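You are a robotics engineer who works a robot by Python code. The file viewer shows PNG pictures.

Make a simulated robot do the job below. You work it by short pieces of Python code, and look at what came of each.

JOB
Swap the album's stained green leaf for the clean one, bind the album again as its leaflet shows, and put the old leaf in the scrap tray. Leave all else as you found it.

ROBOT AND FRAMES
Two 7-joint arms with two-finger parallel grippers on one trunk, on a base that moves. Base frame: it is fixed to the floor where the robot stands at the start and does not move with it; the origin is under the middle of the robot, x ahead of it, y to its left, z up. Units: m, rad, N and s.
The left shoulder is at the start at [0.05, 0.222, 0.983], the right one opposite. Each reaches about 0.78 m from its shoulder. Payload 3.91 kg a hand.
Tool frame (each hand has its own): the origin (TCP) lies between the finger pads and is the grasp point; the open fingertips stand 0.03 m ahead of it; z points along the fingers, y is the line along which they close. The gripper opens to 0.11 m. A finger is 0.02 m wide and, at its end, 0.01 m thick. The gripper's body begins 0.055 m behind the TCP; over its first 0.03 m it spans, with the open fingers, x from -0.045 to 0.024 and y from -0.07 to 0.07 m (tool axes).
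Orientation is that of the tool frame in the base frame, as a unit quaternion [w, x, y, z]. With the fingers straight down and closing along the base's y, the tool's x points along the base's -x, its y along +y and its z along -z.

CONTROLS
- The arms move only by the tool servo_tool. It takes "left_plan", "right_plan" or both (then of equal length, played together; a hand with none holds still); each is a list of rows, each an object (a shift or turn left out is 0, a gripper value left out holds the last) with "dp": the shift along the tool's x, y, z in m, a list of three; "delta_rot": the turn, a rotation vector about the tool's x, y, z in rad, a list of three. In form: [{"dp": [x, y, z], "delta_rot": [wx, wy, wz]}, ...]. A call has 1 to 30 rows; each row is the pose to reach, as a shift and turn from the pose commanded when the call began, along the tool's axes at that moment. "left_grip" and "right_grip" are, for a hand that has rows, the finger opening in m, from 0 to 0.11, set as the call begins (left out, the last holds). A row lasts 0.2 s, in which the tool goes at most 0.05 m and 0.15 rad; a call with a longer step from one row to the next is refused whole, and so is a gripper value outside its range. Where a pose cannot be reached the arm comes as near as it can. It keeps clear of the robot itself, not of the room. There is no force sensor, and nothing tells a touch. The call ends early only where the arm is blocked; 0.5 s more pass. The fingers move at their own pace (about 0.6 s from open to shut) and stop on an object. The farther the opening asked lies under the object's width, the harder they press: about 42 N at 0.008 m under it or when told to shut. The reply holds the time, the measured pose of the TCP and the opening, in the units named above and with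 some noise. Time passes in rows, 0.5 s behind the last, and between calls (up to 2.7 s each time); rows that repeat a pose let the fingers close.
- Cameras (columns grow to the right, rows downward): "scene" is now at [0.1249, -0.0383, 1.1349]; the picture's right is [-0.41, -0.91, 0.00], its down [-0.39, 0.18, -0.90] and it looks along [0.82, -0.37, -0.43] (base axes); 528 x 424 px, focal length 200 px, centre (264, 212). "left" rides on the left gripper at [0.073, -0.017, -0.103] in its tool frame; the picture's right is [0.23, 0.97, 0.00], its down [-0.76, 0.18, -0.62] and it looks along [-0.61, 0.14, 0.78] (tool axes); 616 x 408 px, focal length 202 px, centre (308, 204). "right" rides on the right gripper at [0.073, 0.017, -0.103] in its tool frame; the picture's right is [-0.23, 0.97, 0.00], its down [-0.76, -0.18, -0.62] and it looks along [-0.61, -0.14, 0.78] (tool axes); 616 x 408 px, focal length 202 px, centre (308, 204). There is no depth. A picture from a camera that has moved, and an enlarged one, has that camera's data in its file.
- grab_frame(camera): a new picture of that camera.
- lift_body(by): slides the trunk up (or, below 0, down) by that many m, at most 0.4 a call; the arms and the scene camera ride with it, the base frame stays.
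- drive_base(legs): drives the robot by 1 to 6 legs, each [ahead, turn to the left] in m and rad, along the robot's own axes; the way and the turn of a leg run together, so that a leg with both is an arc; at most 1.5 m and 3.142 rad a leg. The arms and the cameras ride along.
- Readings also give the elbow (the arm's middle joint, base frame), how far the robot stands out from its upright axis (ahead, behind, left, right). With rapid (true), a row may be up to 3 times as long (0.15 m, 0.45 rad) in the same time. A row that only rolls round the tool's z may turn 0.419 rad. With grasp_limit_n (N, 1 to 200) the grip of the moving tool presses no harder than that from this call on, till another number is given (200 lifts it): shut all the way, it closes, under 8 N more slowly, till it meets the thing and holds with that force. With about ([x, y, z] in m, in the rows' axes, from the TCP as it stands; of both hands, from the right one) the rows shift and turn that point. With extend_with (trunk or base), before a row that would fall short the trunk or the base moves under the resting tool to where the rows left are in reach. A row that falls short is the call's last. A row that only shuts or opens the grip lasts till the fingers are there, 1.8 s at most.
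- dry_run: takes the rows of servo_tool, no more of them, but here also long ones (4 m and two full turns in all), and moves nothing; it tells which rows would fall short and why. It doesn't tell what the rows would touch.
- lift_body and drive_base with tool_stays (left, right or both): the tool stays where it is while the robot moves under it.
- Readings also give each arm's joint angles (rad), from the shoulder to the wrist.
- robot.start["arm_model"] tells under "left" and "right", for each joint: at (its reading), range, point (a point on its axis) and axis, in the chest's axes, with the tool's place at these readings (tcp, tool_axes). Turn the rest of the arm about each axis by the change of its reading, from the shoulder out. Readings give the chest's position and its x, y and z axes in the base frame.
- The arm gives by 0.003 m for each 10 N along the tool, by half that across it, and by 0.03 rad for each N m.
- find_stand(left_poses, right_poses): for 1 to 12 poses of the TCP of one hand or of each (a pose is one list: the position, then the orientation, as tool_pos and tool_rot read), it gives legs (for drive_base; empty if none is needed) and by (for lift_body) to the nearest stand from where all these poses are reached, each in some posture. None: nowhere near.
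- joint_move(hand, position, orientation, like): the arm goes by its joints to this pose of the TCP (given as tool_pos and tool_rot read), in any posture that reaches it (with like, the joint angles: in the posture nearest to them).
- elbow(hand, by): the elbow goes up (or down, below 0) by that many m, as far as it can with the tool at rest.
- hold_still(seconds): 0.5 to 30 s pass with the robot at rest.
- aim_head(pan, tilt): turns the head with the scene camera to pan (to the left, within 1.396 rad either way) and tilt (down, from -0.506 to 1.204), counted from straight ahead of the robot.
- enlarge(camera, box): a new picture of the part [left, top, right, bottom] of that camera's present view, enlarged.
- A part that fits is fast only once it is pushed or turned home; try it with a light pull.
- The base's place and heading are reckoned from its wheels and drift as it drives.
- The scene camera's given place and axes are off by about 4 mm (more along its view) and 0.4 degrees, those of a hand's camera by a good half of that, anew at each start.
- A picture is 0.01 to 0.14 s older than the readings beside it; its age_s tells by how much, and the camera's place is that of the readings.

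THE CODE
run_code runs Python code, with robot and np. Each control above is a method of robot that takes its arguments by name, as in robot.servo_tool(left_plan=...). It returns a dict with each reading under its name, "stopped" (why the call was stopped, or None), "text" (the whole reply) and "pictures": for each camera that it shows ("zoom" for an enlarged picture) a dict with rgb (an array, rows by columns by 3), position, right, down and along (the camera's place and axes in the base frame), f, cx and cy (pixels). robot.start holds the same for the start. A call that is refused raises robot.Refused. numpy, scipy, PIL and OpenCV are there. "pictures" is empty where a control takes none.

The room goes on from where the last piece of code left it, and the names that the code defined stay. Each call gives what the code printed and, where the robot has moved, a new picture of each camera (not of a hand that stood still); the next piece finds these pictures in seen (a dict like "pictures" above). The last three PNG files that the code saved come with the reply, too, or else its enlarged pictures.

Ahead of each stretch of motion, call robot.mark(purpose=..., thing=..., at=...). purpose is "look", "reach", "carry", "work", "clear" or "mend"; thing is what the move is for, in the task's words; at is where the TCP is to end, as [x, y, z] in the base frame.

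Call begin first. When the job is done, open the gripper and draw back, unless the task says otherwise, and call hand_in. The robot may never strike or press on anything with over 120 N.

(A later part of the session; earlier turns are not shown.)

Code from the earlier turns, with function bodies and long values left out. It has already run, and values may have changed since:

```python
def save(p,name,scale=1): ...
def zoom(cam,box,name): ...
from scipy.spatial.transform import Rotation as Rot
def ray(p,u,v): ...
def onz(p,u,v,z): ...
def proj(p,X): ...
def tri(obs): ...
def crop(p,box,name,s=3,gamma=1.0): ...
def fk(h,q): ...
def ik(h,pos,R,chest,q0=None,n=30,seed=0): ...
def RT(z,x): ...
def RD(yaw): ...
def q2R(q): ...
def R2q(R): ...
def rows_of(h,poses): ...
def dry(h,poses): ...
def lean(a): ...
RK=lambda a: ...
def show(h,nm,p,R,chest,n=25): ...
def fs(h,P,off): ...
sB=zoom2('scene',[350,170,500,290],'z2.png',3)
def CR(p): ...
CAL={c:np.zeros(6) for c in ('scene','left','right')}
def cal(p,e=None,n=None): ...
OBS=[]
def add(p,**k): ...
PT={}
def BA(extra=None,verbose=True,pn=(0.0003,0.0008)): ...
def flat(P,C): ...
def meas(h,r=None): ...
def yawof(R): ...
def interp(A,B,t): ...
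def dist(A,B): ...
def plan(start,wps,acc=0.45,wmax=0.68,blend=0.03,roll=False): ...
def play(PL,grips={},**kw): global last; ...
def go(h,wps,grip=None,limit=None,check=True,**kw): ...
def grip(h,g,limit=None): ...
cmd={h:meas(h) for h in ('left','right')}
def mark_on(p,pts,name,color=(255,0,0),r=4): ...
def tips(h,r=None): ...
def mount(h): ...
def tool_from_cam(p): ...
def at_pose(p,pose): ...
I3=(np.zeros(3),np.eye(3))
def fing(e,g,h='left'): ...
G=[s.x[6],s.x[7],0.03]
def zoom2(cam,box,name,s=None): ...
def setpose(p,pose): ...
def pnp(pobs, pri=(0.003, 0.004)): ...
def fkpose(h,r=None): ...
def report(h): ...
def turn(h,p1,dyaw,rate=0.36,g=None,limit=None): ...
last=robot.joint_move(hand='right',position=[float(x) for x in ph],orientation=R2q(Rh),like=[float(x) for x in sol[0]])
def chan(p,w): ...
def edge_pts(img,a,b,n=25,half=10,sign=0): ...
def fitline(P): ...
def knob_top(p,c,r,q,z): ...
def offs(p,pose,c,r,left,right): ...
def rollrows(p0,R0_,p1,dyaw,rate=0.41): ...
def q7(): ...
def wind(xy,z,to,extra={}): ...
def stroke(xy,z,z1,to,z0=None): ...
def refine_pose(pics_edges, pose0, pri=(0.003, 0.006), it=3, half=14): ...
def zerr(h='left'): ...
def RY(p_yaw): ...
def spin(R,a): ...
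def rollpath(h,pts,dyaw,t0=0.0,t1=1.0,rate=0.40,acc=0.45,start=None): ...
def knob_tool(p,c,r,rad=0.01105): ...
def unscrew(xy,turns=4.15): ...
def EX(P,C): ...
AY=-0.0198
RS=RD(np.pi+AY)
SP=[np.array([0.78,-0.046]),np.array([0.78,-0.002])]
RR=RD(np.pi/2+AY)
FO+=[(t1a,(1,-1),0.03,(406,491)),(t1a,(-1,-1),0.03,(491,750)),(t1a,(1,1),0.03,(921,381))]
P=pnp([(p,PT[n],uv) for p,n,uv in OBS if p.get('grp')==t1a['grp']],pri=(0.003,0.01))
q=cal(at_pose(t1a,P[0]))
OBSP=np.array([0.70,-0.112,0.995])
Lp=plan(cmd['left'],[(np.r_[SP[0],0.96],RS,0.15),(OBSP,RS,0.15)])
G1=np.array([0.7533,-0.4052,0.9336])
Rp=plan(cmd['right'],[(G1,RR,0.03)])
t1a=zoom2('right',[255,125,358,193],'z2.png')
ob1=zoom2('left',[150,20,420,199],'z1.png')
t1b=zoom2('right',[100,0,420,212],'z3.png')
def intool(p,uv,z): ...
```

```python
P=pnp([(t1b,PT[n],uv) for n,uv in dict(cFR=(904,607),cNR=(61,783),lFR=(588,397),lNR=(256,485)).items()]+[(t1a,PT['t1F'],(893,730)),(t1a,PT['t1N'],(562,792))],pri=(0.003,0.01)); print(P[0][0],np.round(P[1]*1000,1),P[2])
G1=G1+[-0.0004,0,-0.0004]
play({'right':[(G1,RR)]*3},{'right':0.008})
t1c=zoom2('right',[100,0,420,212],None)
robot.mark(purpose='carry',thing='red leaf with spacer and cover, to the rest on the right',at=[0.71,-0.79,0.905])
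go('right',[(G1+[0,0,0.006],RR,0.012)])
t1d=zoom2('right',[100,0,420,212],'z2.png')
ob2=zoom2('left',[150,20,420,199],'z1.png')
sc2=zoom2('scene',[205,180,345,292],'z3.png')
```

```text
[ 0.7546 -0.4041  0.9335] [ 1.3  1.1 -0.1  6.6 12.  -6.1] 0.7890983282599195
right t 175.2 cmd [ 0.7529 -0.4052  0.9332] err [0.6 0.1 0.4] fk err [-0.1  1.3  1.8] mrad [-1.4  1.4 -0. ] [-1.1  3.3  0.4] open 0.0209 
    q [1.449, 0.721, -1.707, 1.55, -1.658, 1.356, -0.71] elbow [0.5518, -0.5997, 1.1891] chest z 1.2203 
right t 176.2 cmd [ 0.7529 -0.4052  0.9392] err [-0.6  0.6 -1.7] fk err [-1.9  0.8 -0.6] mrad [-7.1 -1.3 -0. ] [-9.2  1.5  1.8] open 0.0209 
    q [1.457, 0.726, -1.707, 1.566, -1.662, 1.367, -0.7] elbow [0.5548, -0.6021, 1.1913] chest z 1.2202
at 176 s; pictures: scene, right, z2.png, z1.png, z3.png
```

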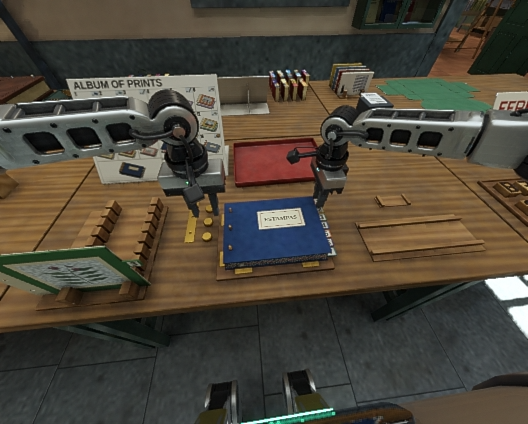

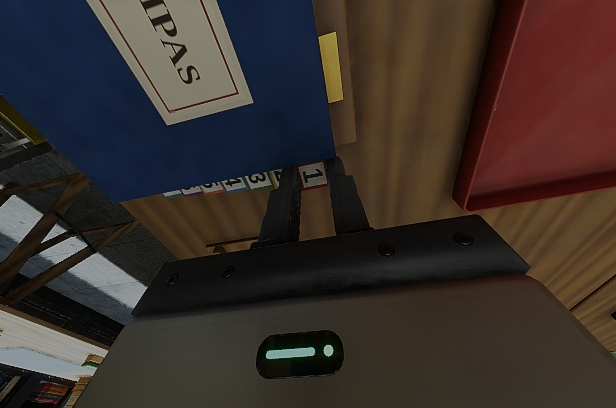

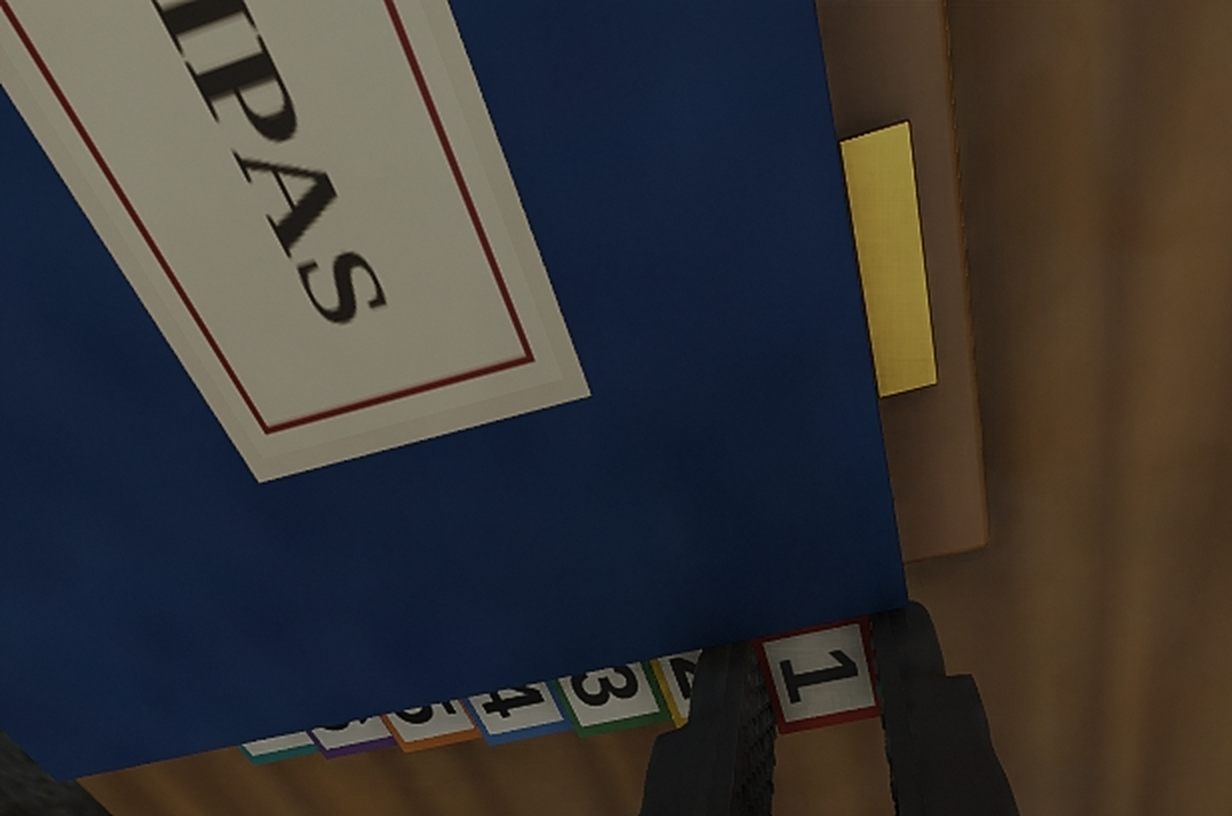

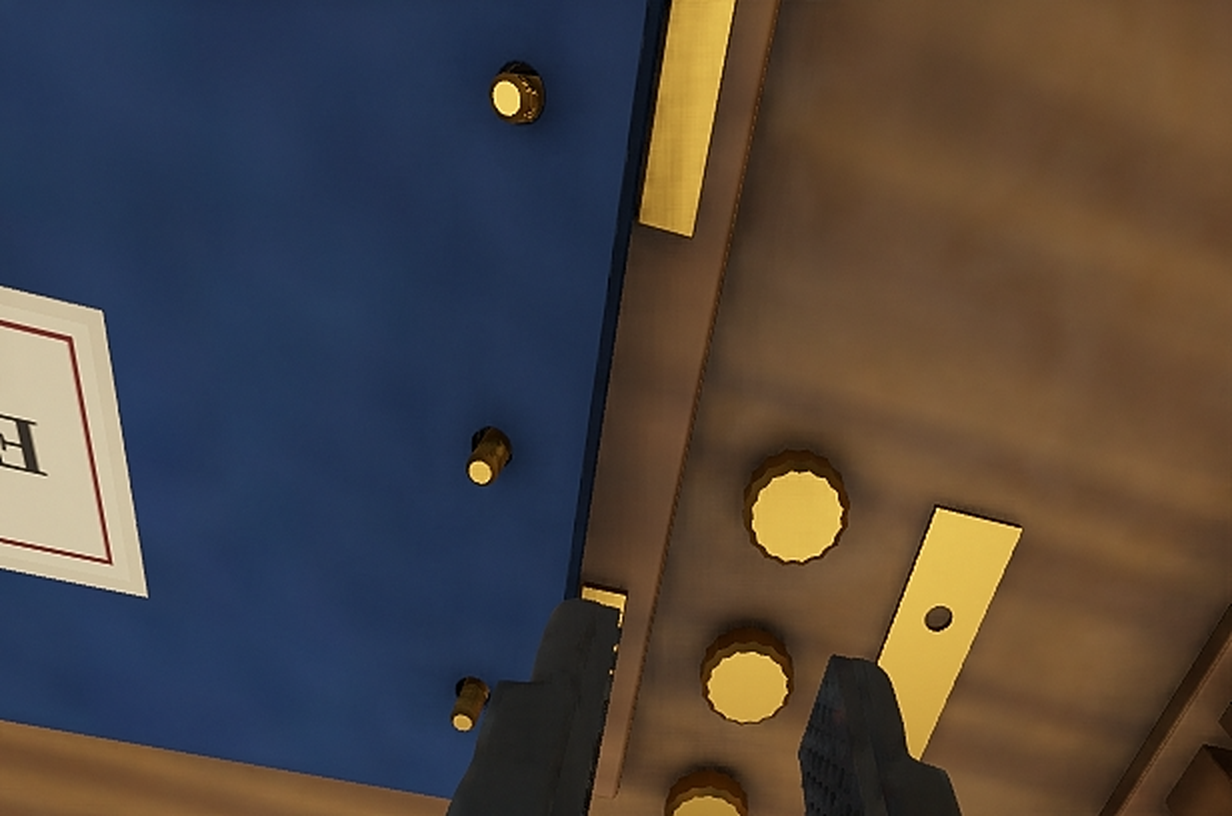

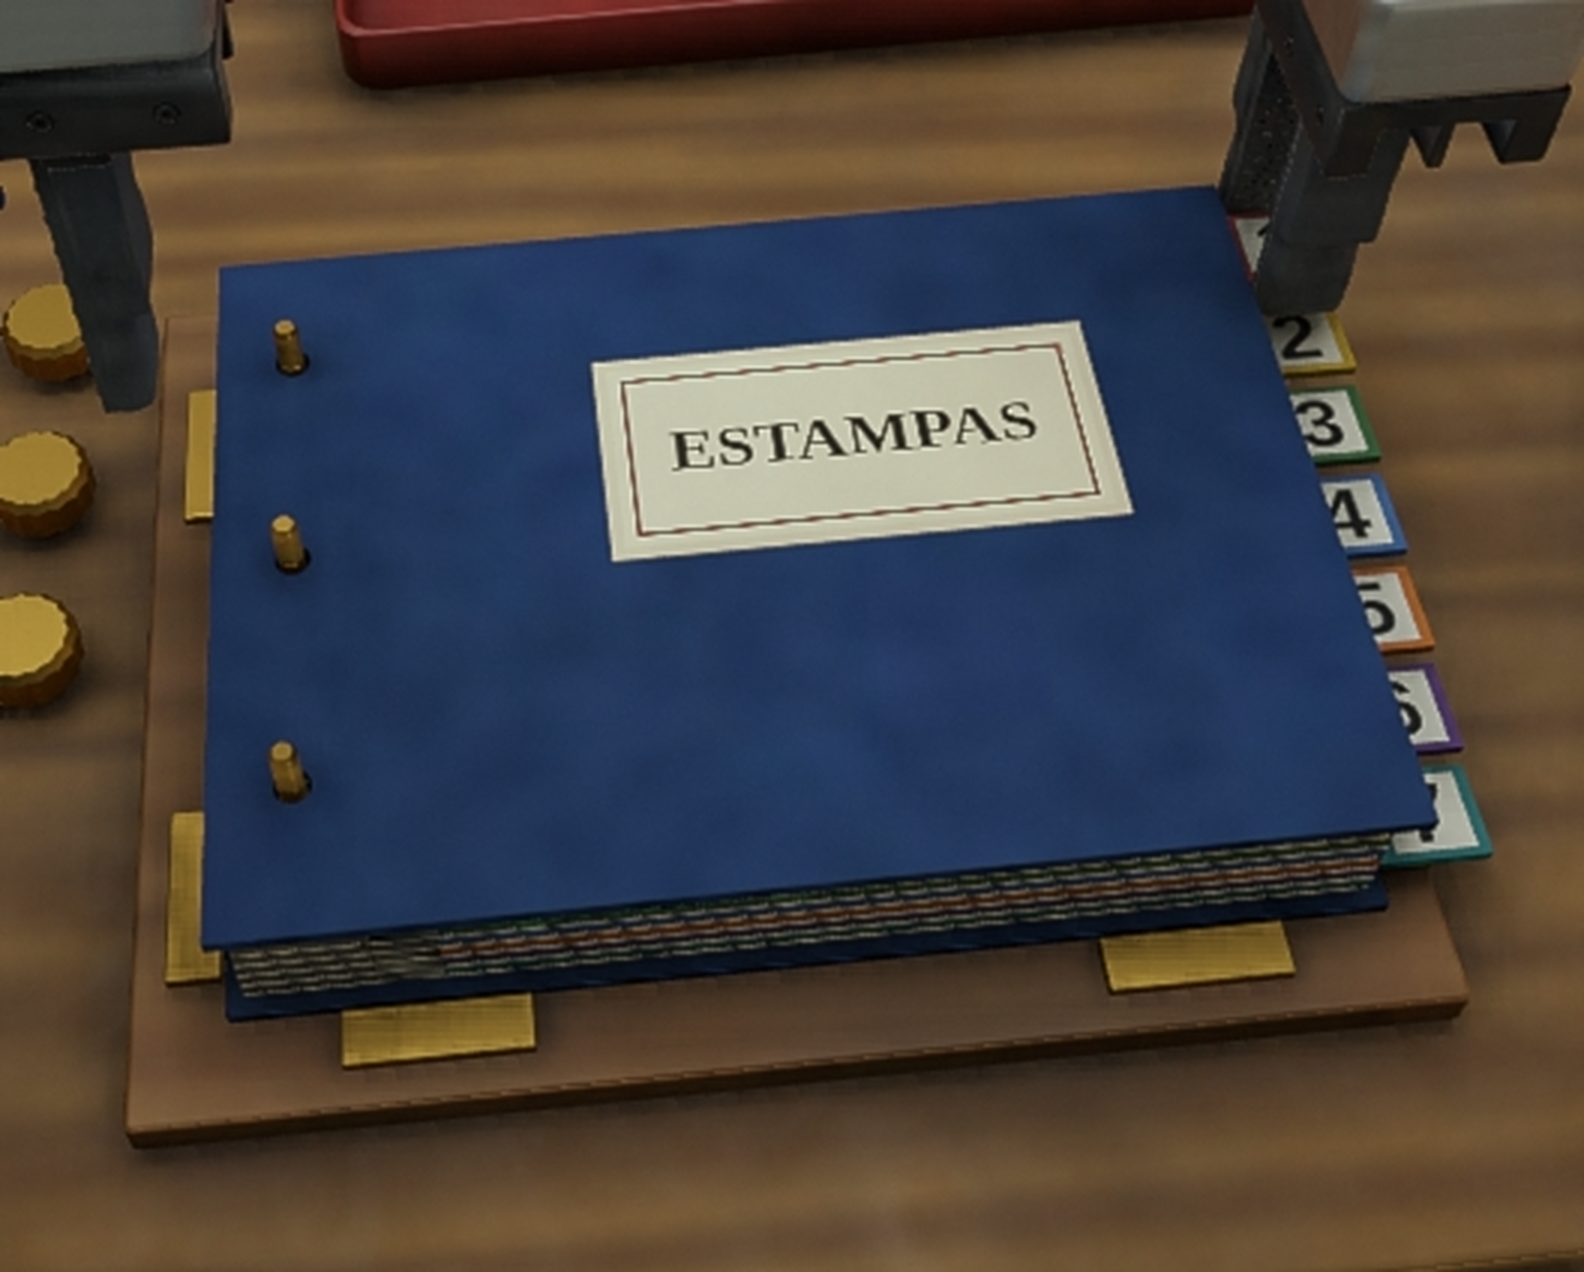

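```python
def tilt(R,ax=0,ay=0,az=0): return Rot.from_rotvec([ax,ay,az]).as_matrix()@R
go('right',[(G1+[0,0,0.011],tilt(RR,0.012,0.004),0.012)])
t1e=zoom2('right',[100,0,420,212],'z2.png')
ob2=zoom2('left',[150,20,420,199],'z1.png')
sc2=zoom2('scene',[205,180,345,292],'z3.png')
```

```text
right t 177.3 cmd [ 0.7529 -0.4052  0.9442] err [-0.4  0.6  0.1] fk err [-0.9  1.4  0.8] mrad [-7.7  0.2  2.8] [-8.4 -0.5  4.7] open 0.0209 
    q [1.464, 0.731, -1.696, 1.566, -1.646, 1.374, -0.712] elbow [0.5491, -0.6034, 1.1924] chest z 1.2203
at 177 s; pictures: scene, right, z2.png, z1.png, z3.png
```

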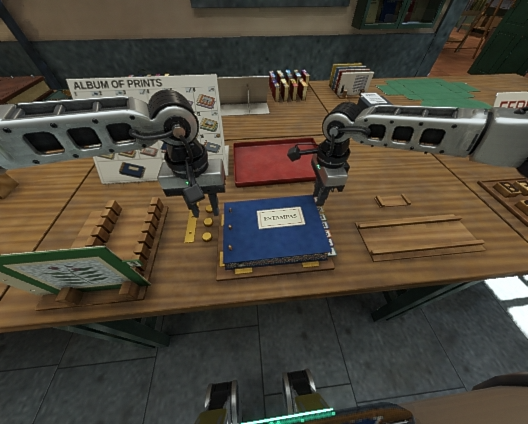

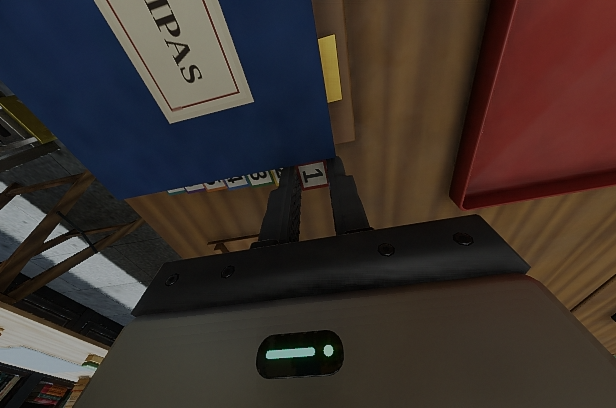

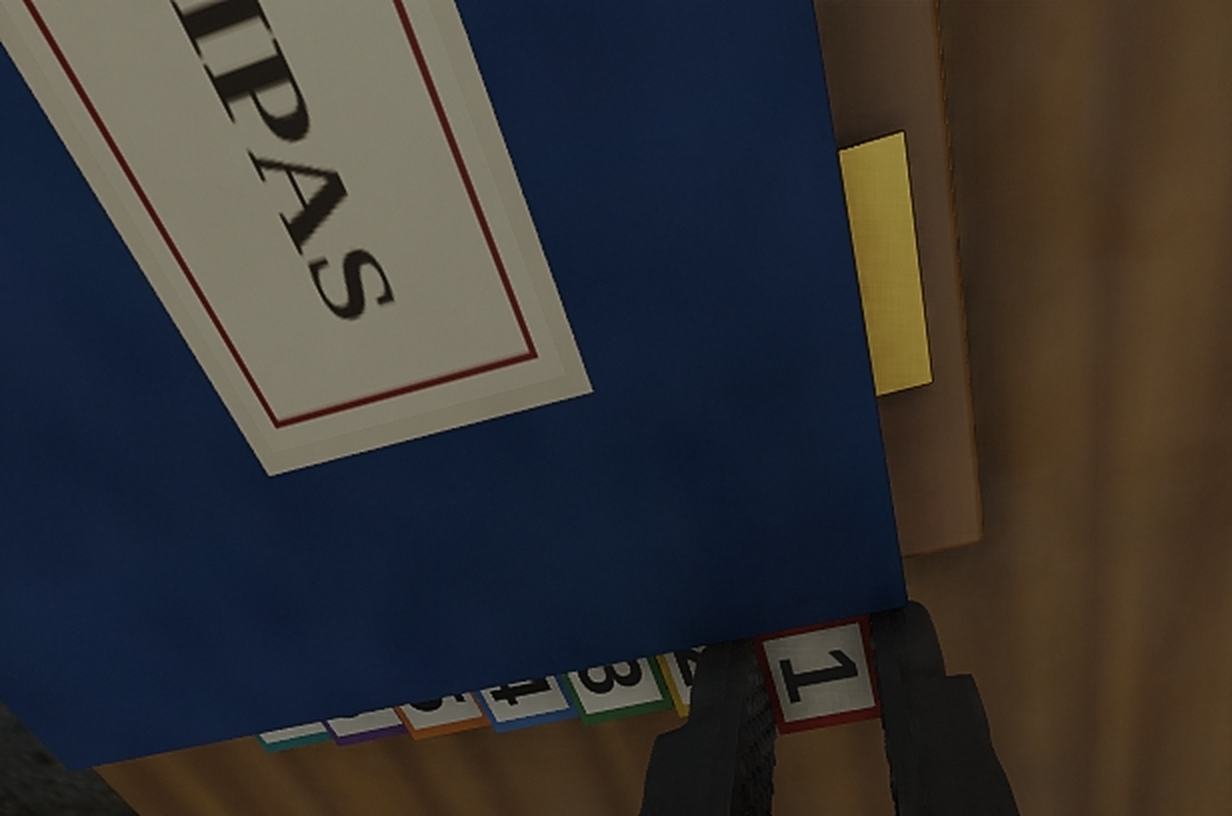

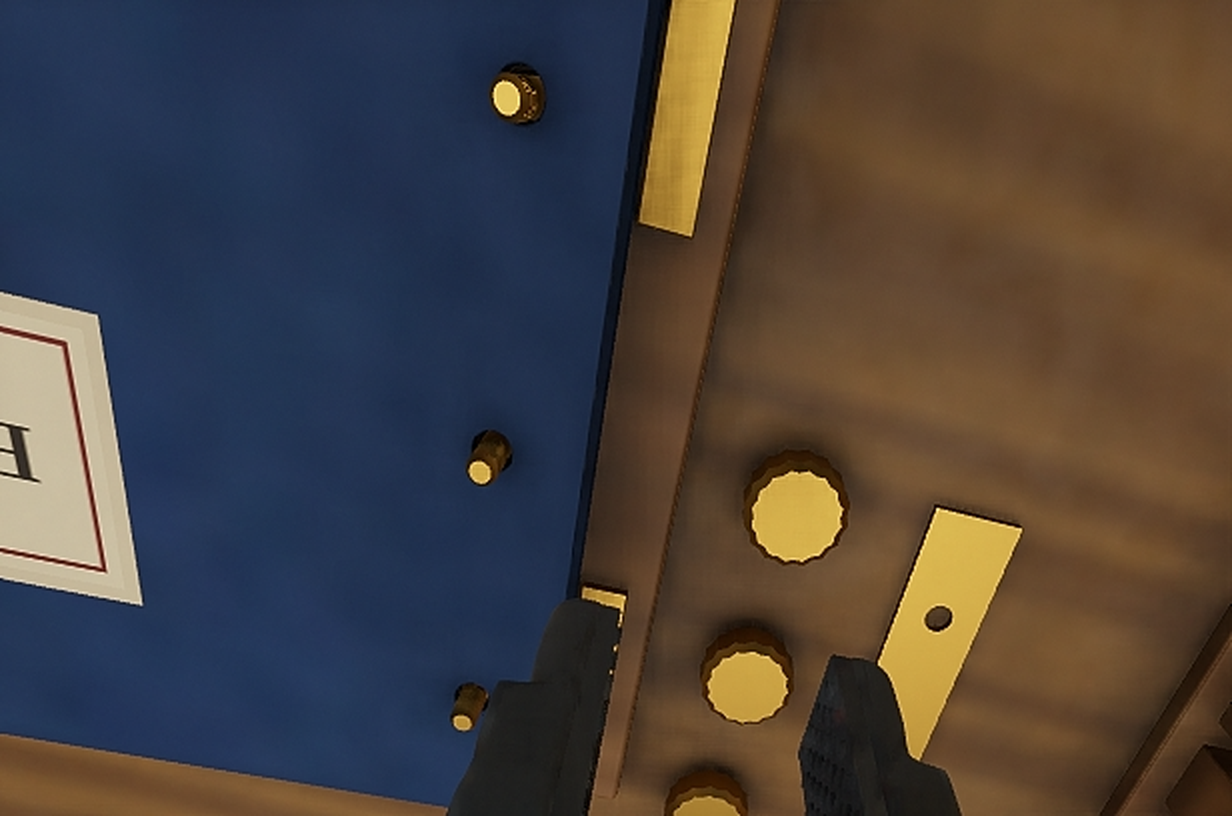

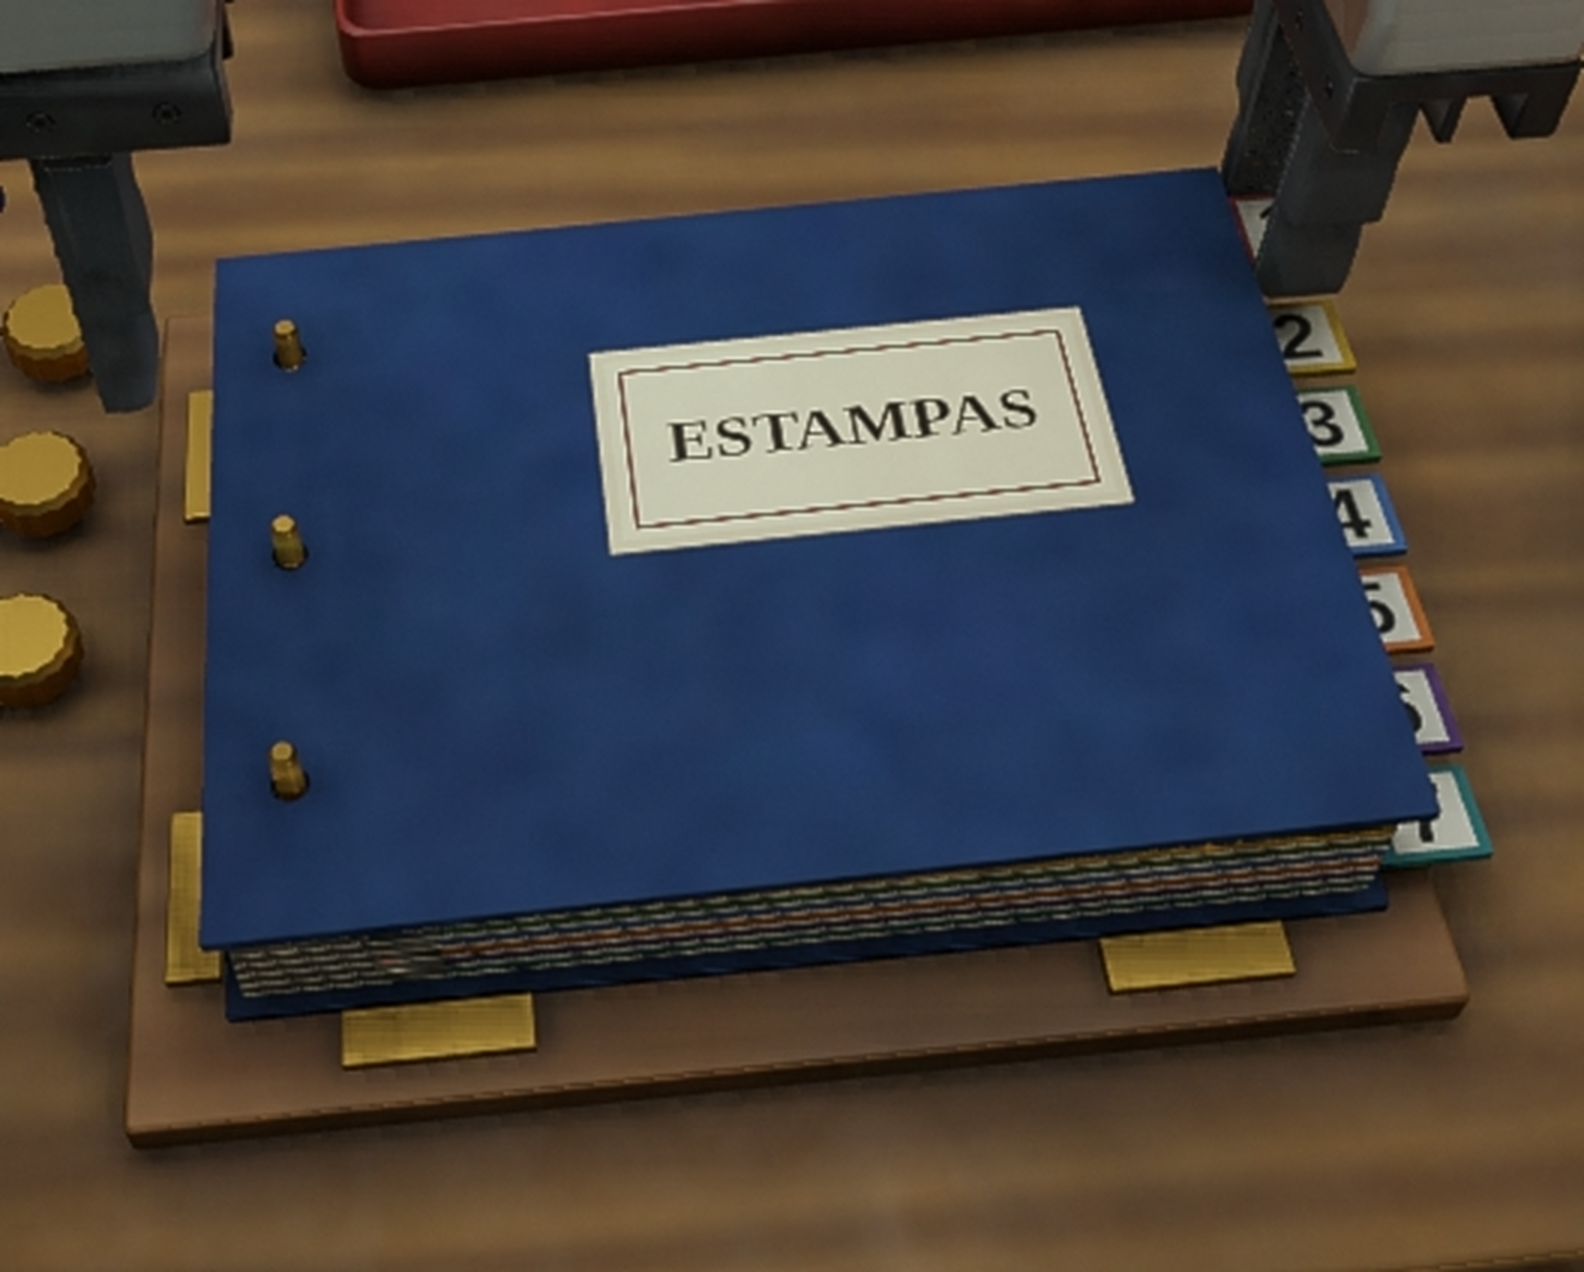

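```python
def RCL(th,yaw=0): return spin(RT([0,np.cos(th),-np.sin(th)],[1,0,0]),AY+yaw)
chest=np.array(last['chest position'])
def show(h,nm,p,R,chest,n=25):
    s=[q for q in ik(h,np.array(p),R,chest,n=n) if q[1]<1.6 and q[5]>0]
    s.sort(key=lambda q:fk(h,q)[2][3][2]); print(nm,len(s))
    for q in s[::max(1,len(s)//4)]: print('   ',np.round(q,2),'elbow',np.round(fk(h,q)[2][3]+chest,2))
show('right','clamp',(0.754,-0.425,0.933),RCL(0.107),chest)
show('right','park',(0.52,-0.68,0.878),RCL(0,-np.pi/2),chest)
show('right','rack',(0.575,-0.005,0.986),RT([0,1,0],[0,0,1]),chest)
q=cal(sB); 
for n,uv,z in (('near rail L',(279,846),0.875),('near rail R',(1490,729),0.875),('near rail Lfar',(262,811),0.875),('far rail L',(133,565),0.875),('far rail Lfar',(120,536),0.875),('far rail R',(1237,468),0.875),('base NL',(282,941),0.86),('base NR',(1490,822),0.86),('edge',(0,1245),0.86),('edge',(1584,1075),0.86),('small NL',(343,360),0.86),('small NR',(672,333),0.86),('small FL',(278,265),0.86)): print(n,onz(q,*uv,z))
for uv in ((279,846),(272,868),(288,934),(282,941)):
    o,d=ray(q,*uv); t=(0.607-o[0])/d[0]; print(uv,o+t*d)
robot.mark(purpose='mend',thing='red leaf, set back on the posts to grip it anew',at=list(map(float,G1)))
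go('right',[(G1+[0,0,0.0005],RR,0.02)])
play({'right':[cmd['right']]*2},{'right':0.032})
sc2=zoom2('scene',[205,180,345,292],'z3.png')
```

```text
clamp 9
    [ 0.56  0.27  0.29  0.9  -1.64  1.94 -0.1 ] elbow [ 0.49 -0.5   0.99]
    [ 0.63  0.66 -0.6   0.9  -0.81  1.56 -0.24] elbow [ 0.47 -0.59  1.03]
    [ 0.7   0.73 -0.84  0.9  -0.62  1.49 -0.31] elbow [ 0.48 -0.6   1.05]
    [ 0.85  0.79 -1.19  0.9  -0.35  1.43 -0.42] elbow [ 0.49 -0.62  1.08]
    [ 1.18  0.79 -1.92  0.9   0.17  1.41 -0.66] elbow [ 0.52 -0.62  1.13]
park 7
    [-0.13 -0.14  1.39  1.64 -1.45  1.38 -0.1 ] elbow [ 0.28 -0.4   0.92]
    [-0.53  0.04  0.94  1.64 -0.96  0.96 -0.27] elbow [ 0.18 -0.44  0.96]
    [-0.91  0.49  0.45  1.64  0.12  0.7  -1.01] elbow [ 0.12 -0.56  1.05]
    [-0.91  0.49  0.45  1.64  0.13  0.7  -1.02] elbow [ 0.12 -0.56  1.05]
    [-1.01  0.7   0.29  1.64  0.58  0.78 -1.34] elbow [ 0.14 -0.61  1.09]
    [ 0.11  1.45 -1.66  1.64  1.61  1.55 -1.76] elbow [ 0.32 -0.71  1.16]
    [ 0.13  1.45 -1.67  1.64  1.61  1.55 -1.76] elbow [ 0.32 -0.71  1.16]
rack 10
    [ 0.05 -0.14 -0.65  1.72 -1.85  0.96 -1.24] elbow [ 0.35 -0.36  0.93]
    [ 0.48  0.2  -1.18  1.72 -1.4   0.39 -1.19] elbow [ 0.46 -0.46  0.96]
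    [ 0.58  0.24 -1.29  1.72 -1.24  0.29 -1.27] elbow [ 0.48 -0.47  0.98]
    [ 0.75  0.27 -1.48  1.72 -0.65  0.15 -1.73] elbow [ 0.52 -0.48  1.01]
    [ 0.84  0.27 -1.59  1.72  0.12  0.12 -2.42] elbow [ 0.54 -0.48  1.03]
near rail L [ 0.5976 -0.5067  0.875 ]
near rail R [ 0.592  -0.8087  0.875 ]
near rail Lfar [ 0.6068 -0.5071  0.875 ]
far rail L [ 0.6778 -0.508   0.875 ]
far rail Lfar [ 0.6869 -0.5087  0.875 ]
far rail R [ 0.6725 -0.8098  0.875 ]
base NL [ 0.5814 -0.5061  0.86  ]
base NR [ 0.5754 -0.8078  0.86  ]
edge [ 0.5231 -0.4146  0.86  ]
edge [ 0.5159 -0.7756  0.86  ]
small NL [ 0.7489 -0.6088  0.86  ]
small NR [ 0.7473 -0.7077  0.86  ]
small FL [ 0.7868 -0.6084  0.86  ]
(279, 846) [ 0.607  -0.5206  0.8549]
(272, 868) [ 0.607  -0.5242  0.8431]
(288, 934) [ 0.607  -0.5473  0.8021]
(282, 941) [ 0.607  -0.5475  0.7981]
right t 178.2 cmd [ 0.7529 -0.4052  0.9337] err [ 0.4 -0.7  1.5] fk err [-0.9 -0.6  2.2] mrad [12.8  6.9 -0. ] [12.2  7.  -0.4] open 0.0209 
    q [1.445, 0.733, -1.698, 1.553, -1.649, 1.354, -0.721] elbow [0.5508, -0.6019, 1.1888] chest z 1.2203 
right t 179.0 cmd [ 0.7529 -0.4052  0.9337] err [-0.8 -0.4  0.9] fk err [-1.3  0.1  0.9] mrad [-0.  0. -0.] [2.  0.2 0.9] open 0.0322 
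    q [1.445, 0.73, -1.703, 1.56, -1.663, 1.353, -0.709] elbow [0.5547, -0.6013, 1.1878] chest z 1.2203
at 179 s; pictures: scene, right, z3.png
```

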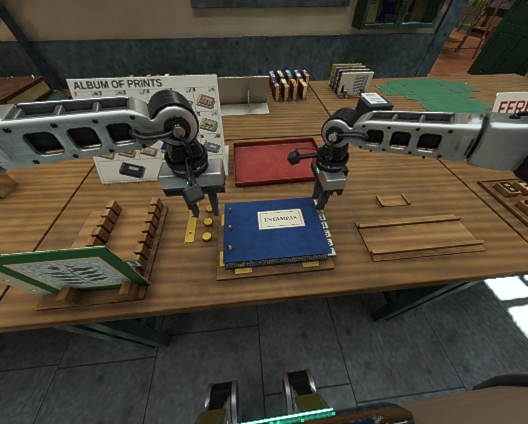

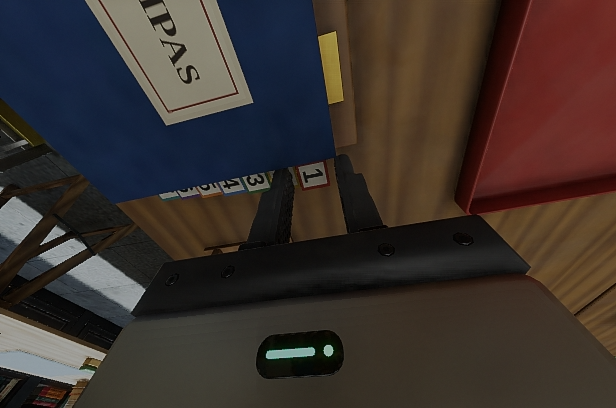

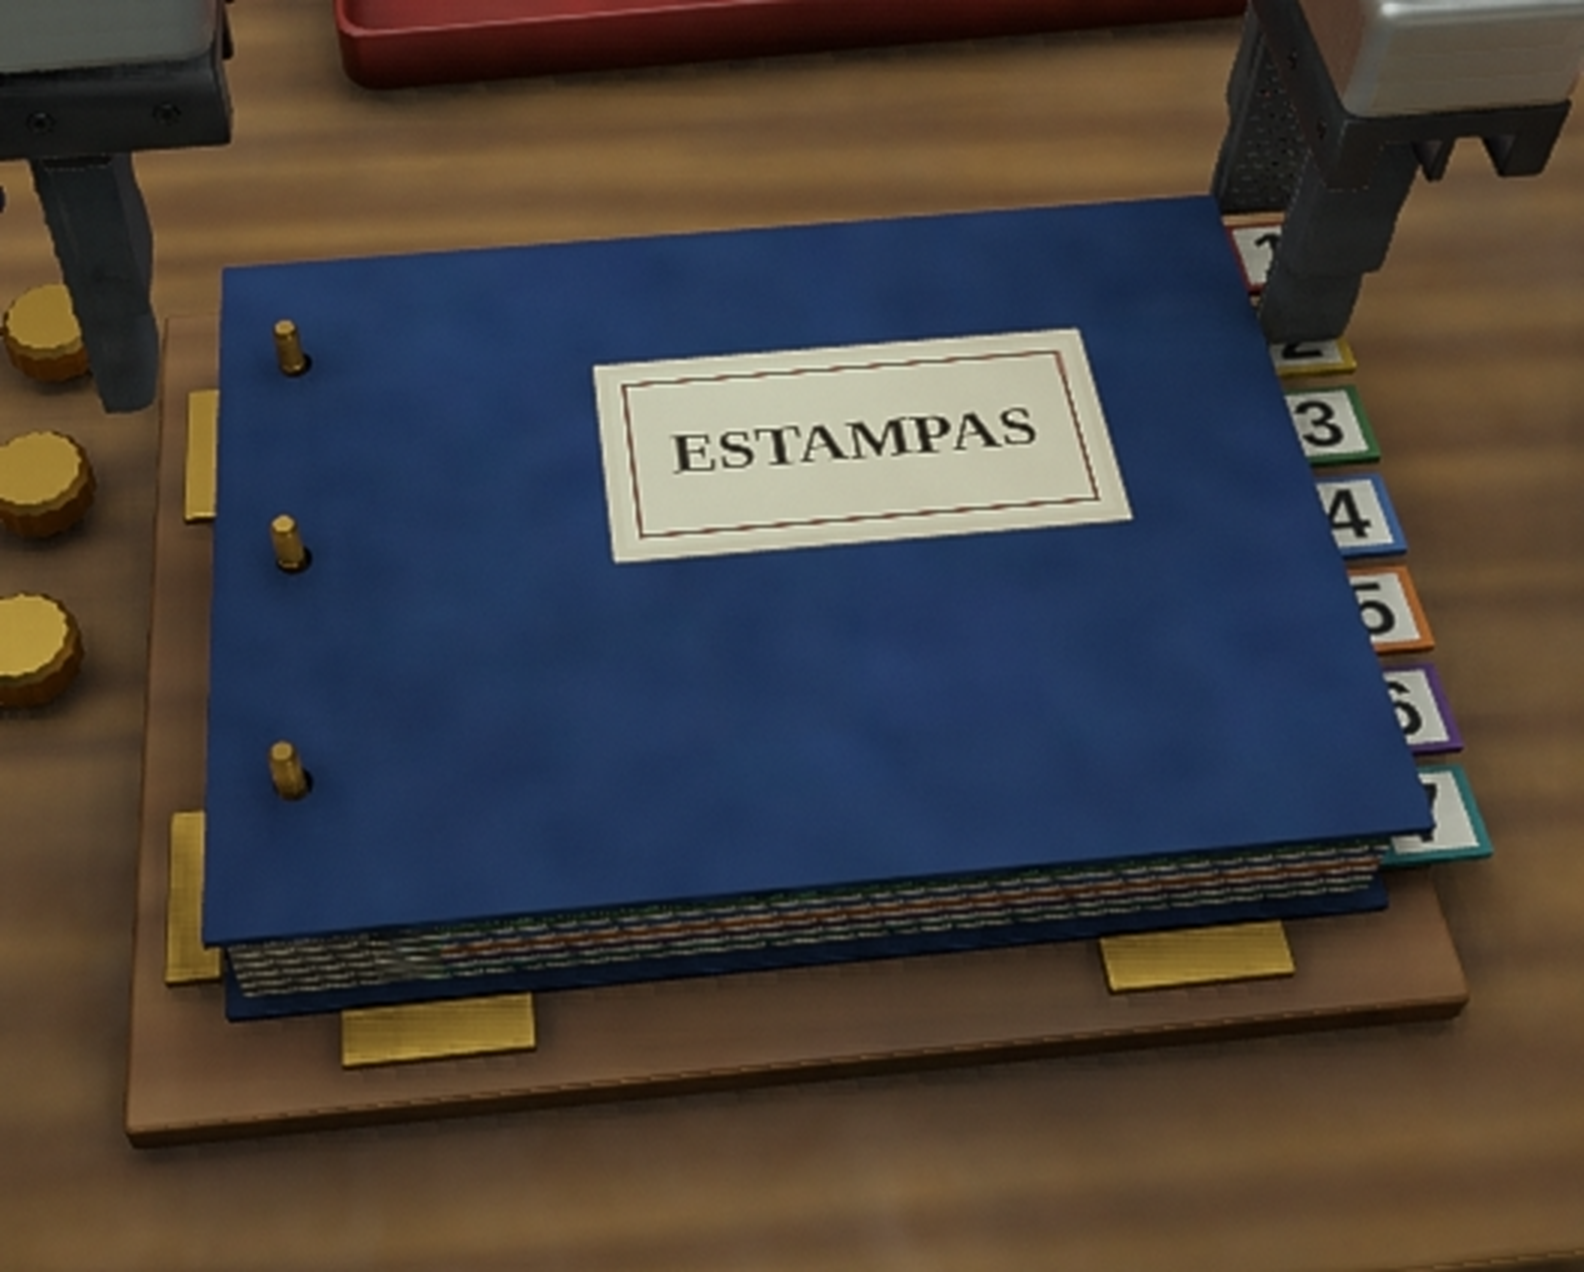

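```python
def gpts(pose,o,h='right'):
    sy=1 if h=='right' else -1
    L=[(x,y*(o/2+0.011),0.03) for x in (-.01,.01) for y in (-1,1)]+[(x,y*(o/2+0.017),0.005) for x in (-.01,.01) for y in (-1,1)]
    L+=[(x,y,z) for x in (-0.024,0.024) for y in (-.07,.07) for z in (-0.055,-0.12)]+[(-0.048,y,z) for y in (-.025,.025) for z in (-.055,-.11)]
    L+=[(0.085+dx,sy*0.02+dy,-0.115+dz) for dx in (-.02,.02) for dy in (-.02,.02) for dz in (-.022,.022)]
    L+=[(dx,dy,-0.19) for dx in (-.05,.05) for dy in (-.05,.05)]
    return pose[0]+np.array(L)@pose[1].T
def clamp_pose(xt,zmid,al,s=0.2785):
    # tab centre x (at y=-0.405), mid height of the tab when flat, tilt about the spine
    zp=zmid-0.0027
    y=-0.147-s*np.cos(al)+0.0027*np.sin(al); z=zp+s*np.sin(al)+0.0027*np.cos(al)
    return np.array([xt-AY*(y+0.405),y,z]),RCL(al)
C1=clamp_pose(0.7548,0.9047,0.107); print(C1[0])
OFFR=np.array([0.0007,0.0011,-0.0008])   # actual minus commanded, right hand
pre=C1[0]-OFFR-C1[1][:,2]*0.032
mid=interp(cmd['right'],C1,0.5)[1]
Rp=plan(cmd['right'],[(G1+[0,-0.004,0.035],RR,0.12,0.015),((0.754,-0.455,0.98),mid,0.2,0.08),(pre,C1[1],0.2)])
print(len(Rp),dry('right',Rp)); print(np.round([gpts(P,0.068)[:,2].min() for P in Rp],3)); print(np.round([gpts(P,0.068)[:4,1].max() for P in Rp],3))
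```

```text
[ 0.7544 -0.4236  0.9344]
20 every row is in reach
[0.912 0.935 0.936 0.934 0.932 0.93  0.929 0.928 0.927 0.925 0.922 0.918
 0.913 0.908 0.903 0.9   0.89  0.882 0.877 0.875]
[-0.395 -0.398 -0.398 -0.399 -0.4   -0.401 -0.402 -0.404 -0.407 -0.408
 -0.409 -0.41  -0.41  -0.41  -0.412 -0.413 -0.416 -0.419 -0.421 -0.422]
at 179 s; pictures: scene
```

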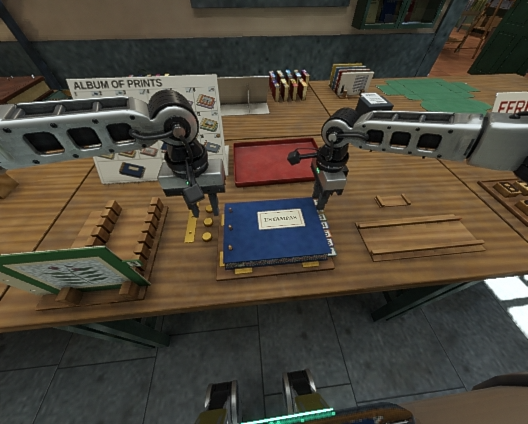

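```python
Rp=plan(cmd['right'],[(G1+[0,-0.004,0.035],RR,0.12,0.015),((0.754,-0.485,0.975),mid,0.2,0.08),(pre,C1[1],0.2)])
for P in Rp[6::2]:
    g=gpts(P,0.068); lo=g[:4][np.argmin(g[:4,2])]; print(np.round(lo,3),round(g[:,2].min(),3))
robot.mark(purpose='reach',thing='tab of the red leaf, to lift it with the spacer and cover that lie on it',at=list(map(float,C1[0])))
play({'right':Rp},{'right':0.068})
c1=zoom2('right',[200,90,400,222],'z1.png')
mark_on(c1,[PT[n] for n in ['cFR','cNR','t1F','t1N','t2F','t2N','t3F','t3N','p1','p2','p3']],'z1.png')
sc2=zoom2('scene',[290,170,400,258],'z3.png')
```

```text
[ 0.781 -0.466  0.926] 0.926
[ 0.773 -0.48   0.923] 0.923
[ 0.766 -0.483  0.917] 0.917
[ 0.758 -0.473  0.909] 0.909
[ 0.752 -0.46   0.901] 0.901
[ 0.747 -0.445  0.895] 0.889
[ 0.744 -0.433  0.891] 0.876
right t 183.3 cmd [ 0.7531 -0.4565  0.9386] err [ 0.5 -0.2 -0.7] fk err [-0.9  0.7  0.8] mrad [-3.3  3.3  1.2] [-2.1  2.7  0.4] open 0.0679 
    q [0.895, 0.813, -1.258, 0.827, -0.305, 1.52, -0.442] elbow [0.4954, -0.622, 1.0873] chest z 1.2203
at 183 s; pictures: scene, right, z1.png, z3.png
```

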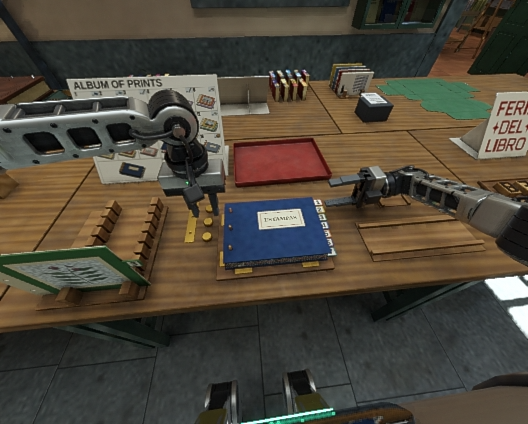

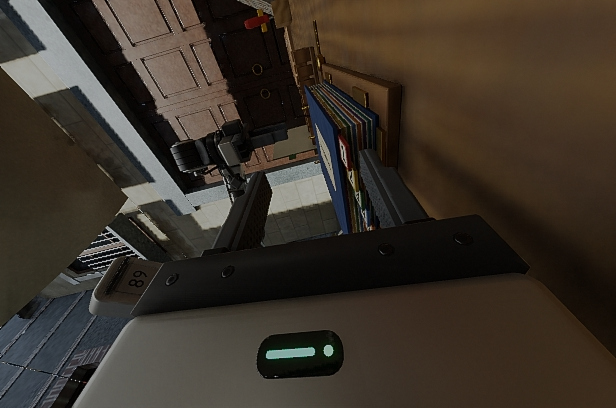

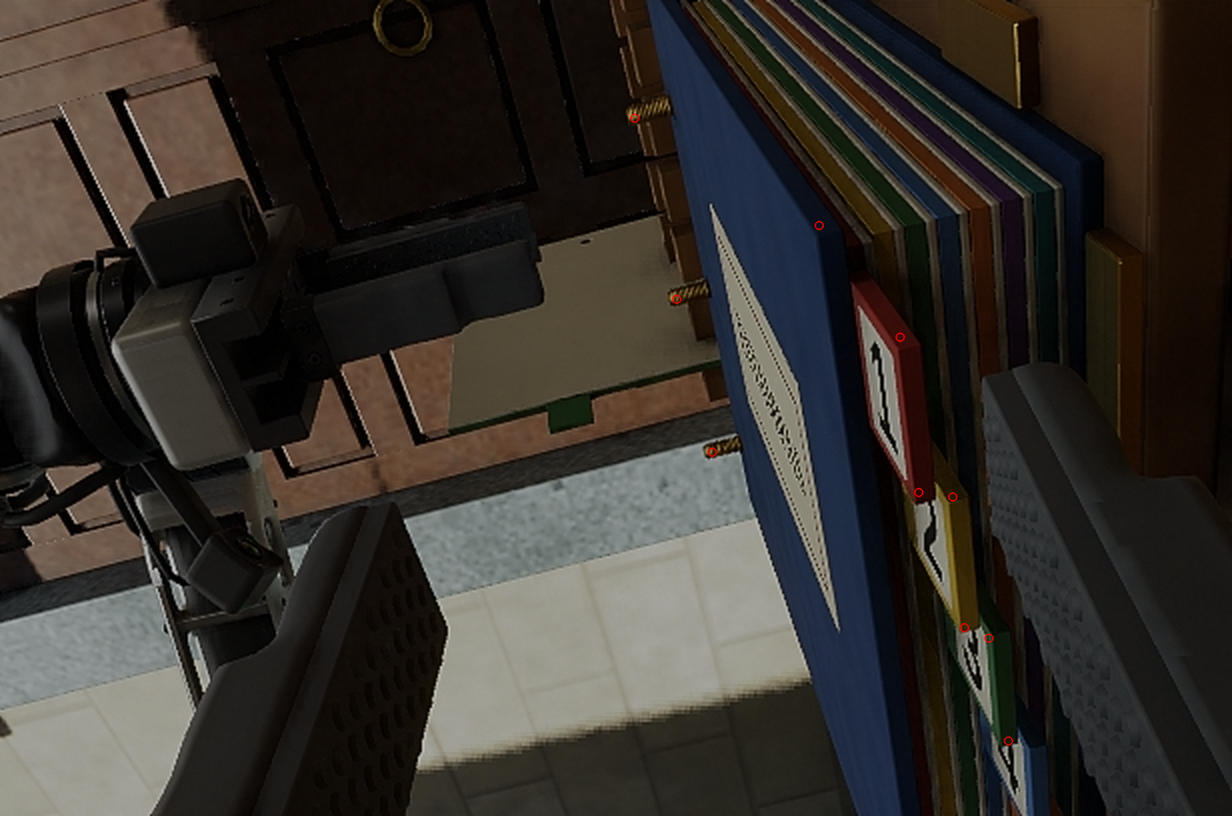

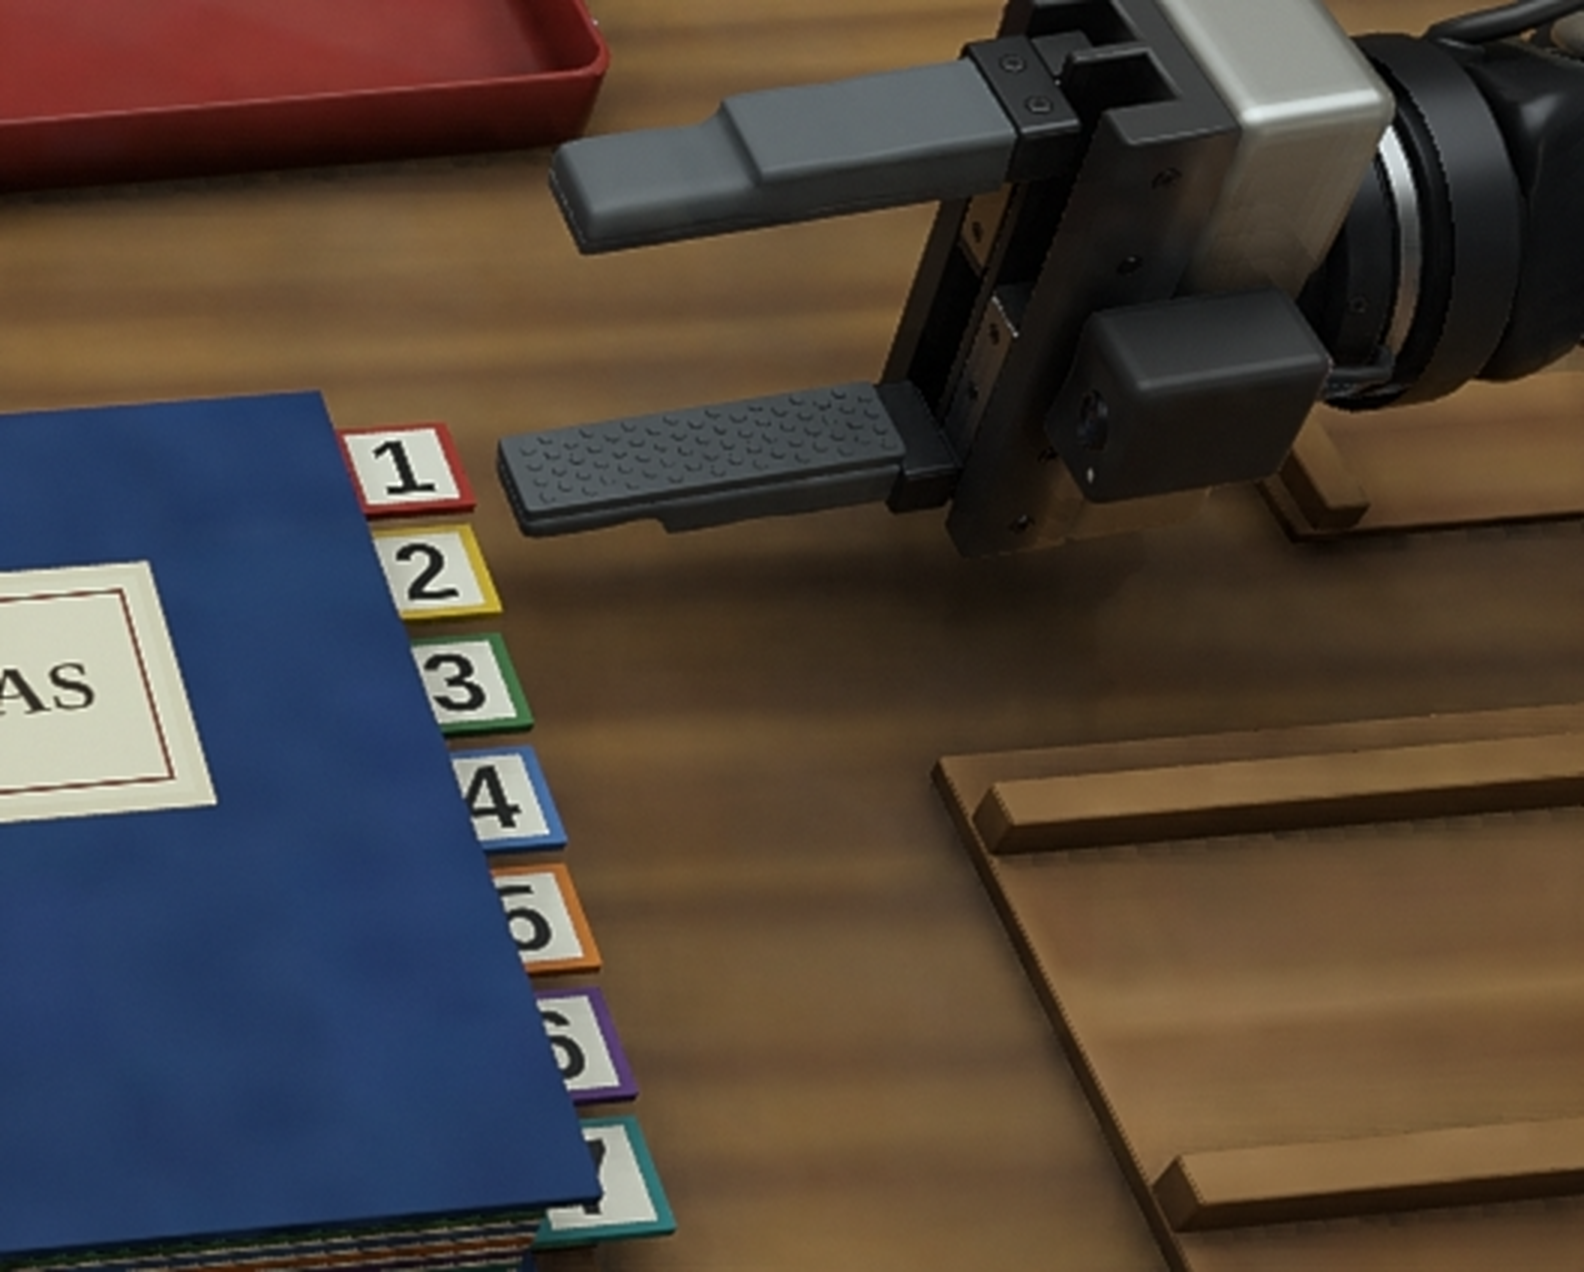

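```python
CP1=(C1[0]-OFFR,C1[1])
go('right',[(CP1[0],CP1[1],0.05)])
c2=zoom2('right',[290,110,393,178],'z1.png')
play({'right':[CP1]},{'right':0.0},grasp_limit_n=45)
c3=zoom2('right',[220,60,420,222],'z2.png')
sc2=zoom2('scene',[205,180,365,292],'z3.png')
```

```text
right t 184.4 cmd [ 0.7537 -0.4247  0.9352] err [ 0.6  2.2 -0.9] fk err [-0.6  2.9  0.6] mrad [-3.4  0.5  1.4] [-2.4  0.9  3.8] open 0.0679 
    q [0.878, 0.799, -1.255, 0.923, -0.314, 1.417, -0.428] elbow [0.4914, -0.6173, 1.0829] chest z 1.2203 
right t 185.2 cmd [ 0.7537 -0.4247  0.9352] err [ 0.8  0.  -2.7] fk err [-0.9  1.2  0.1] mrad [2.3 1.9 2.7] [3.1 1.5 2. ] open 0.0024 
    q [0.874, 0.798, -1.251, 0.916, -0.311, 1.424, -0.431] elbow [0.4889, -0.6199, 1.0818] chest z 1.2203
at 185 s; pictures: scene, right, z1.png, z2.png, z3.png
```

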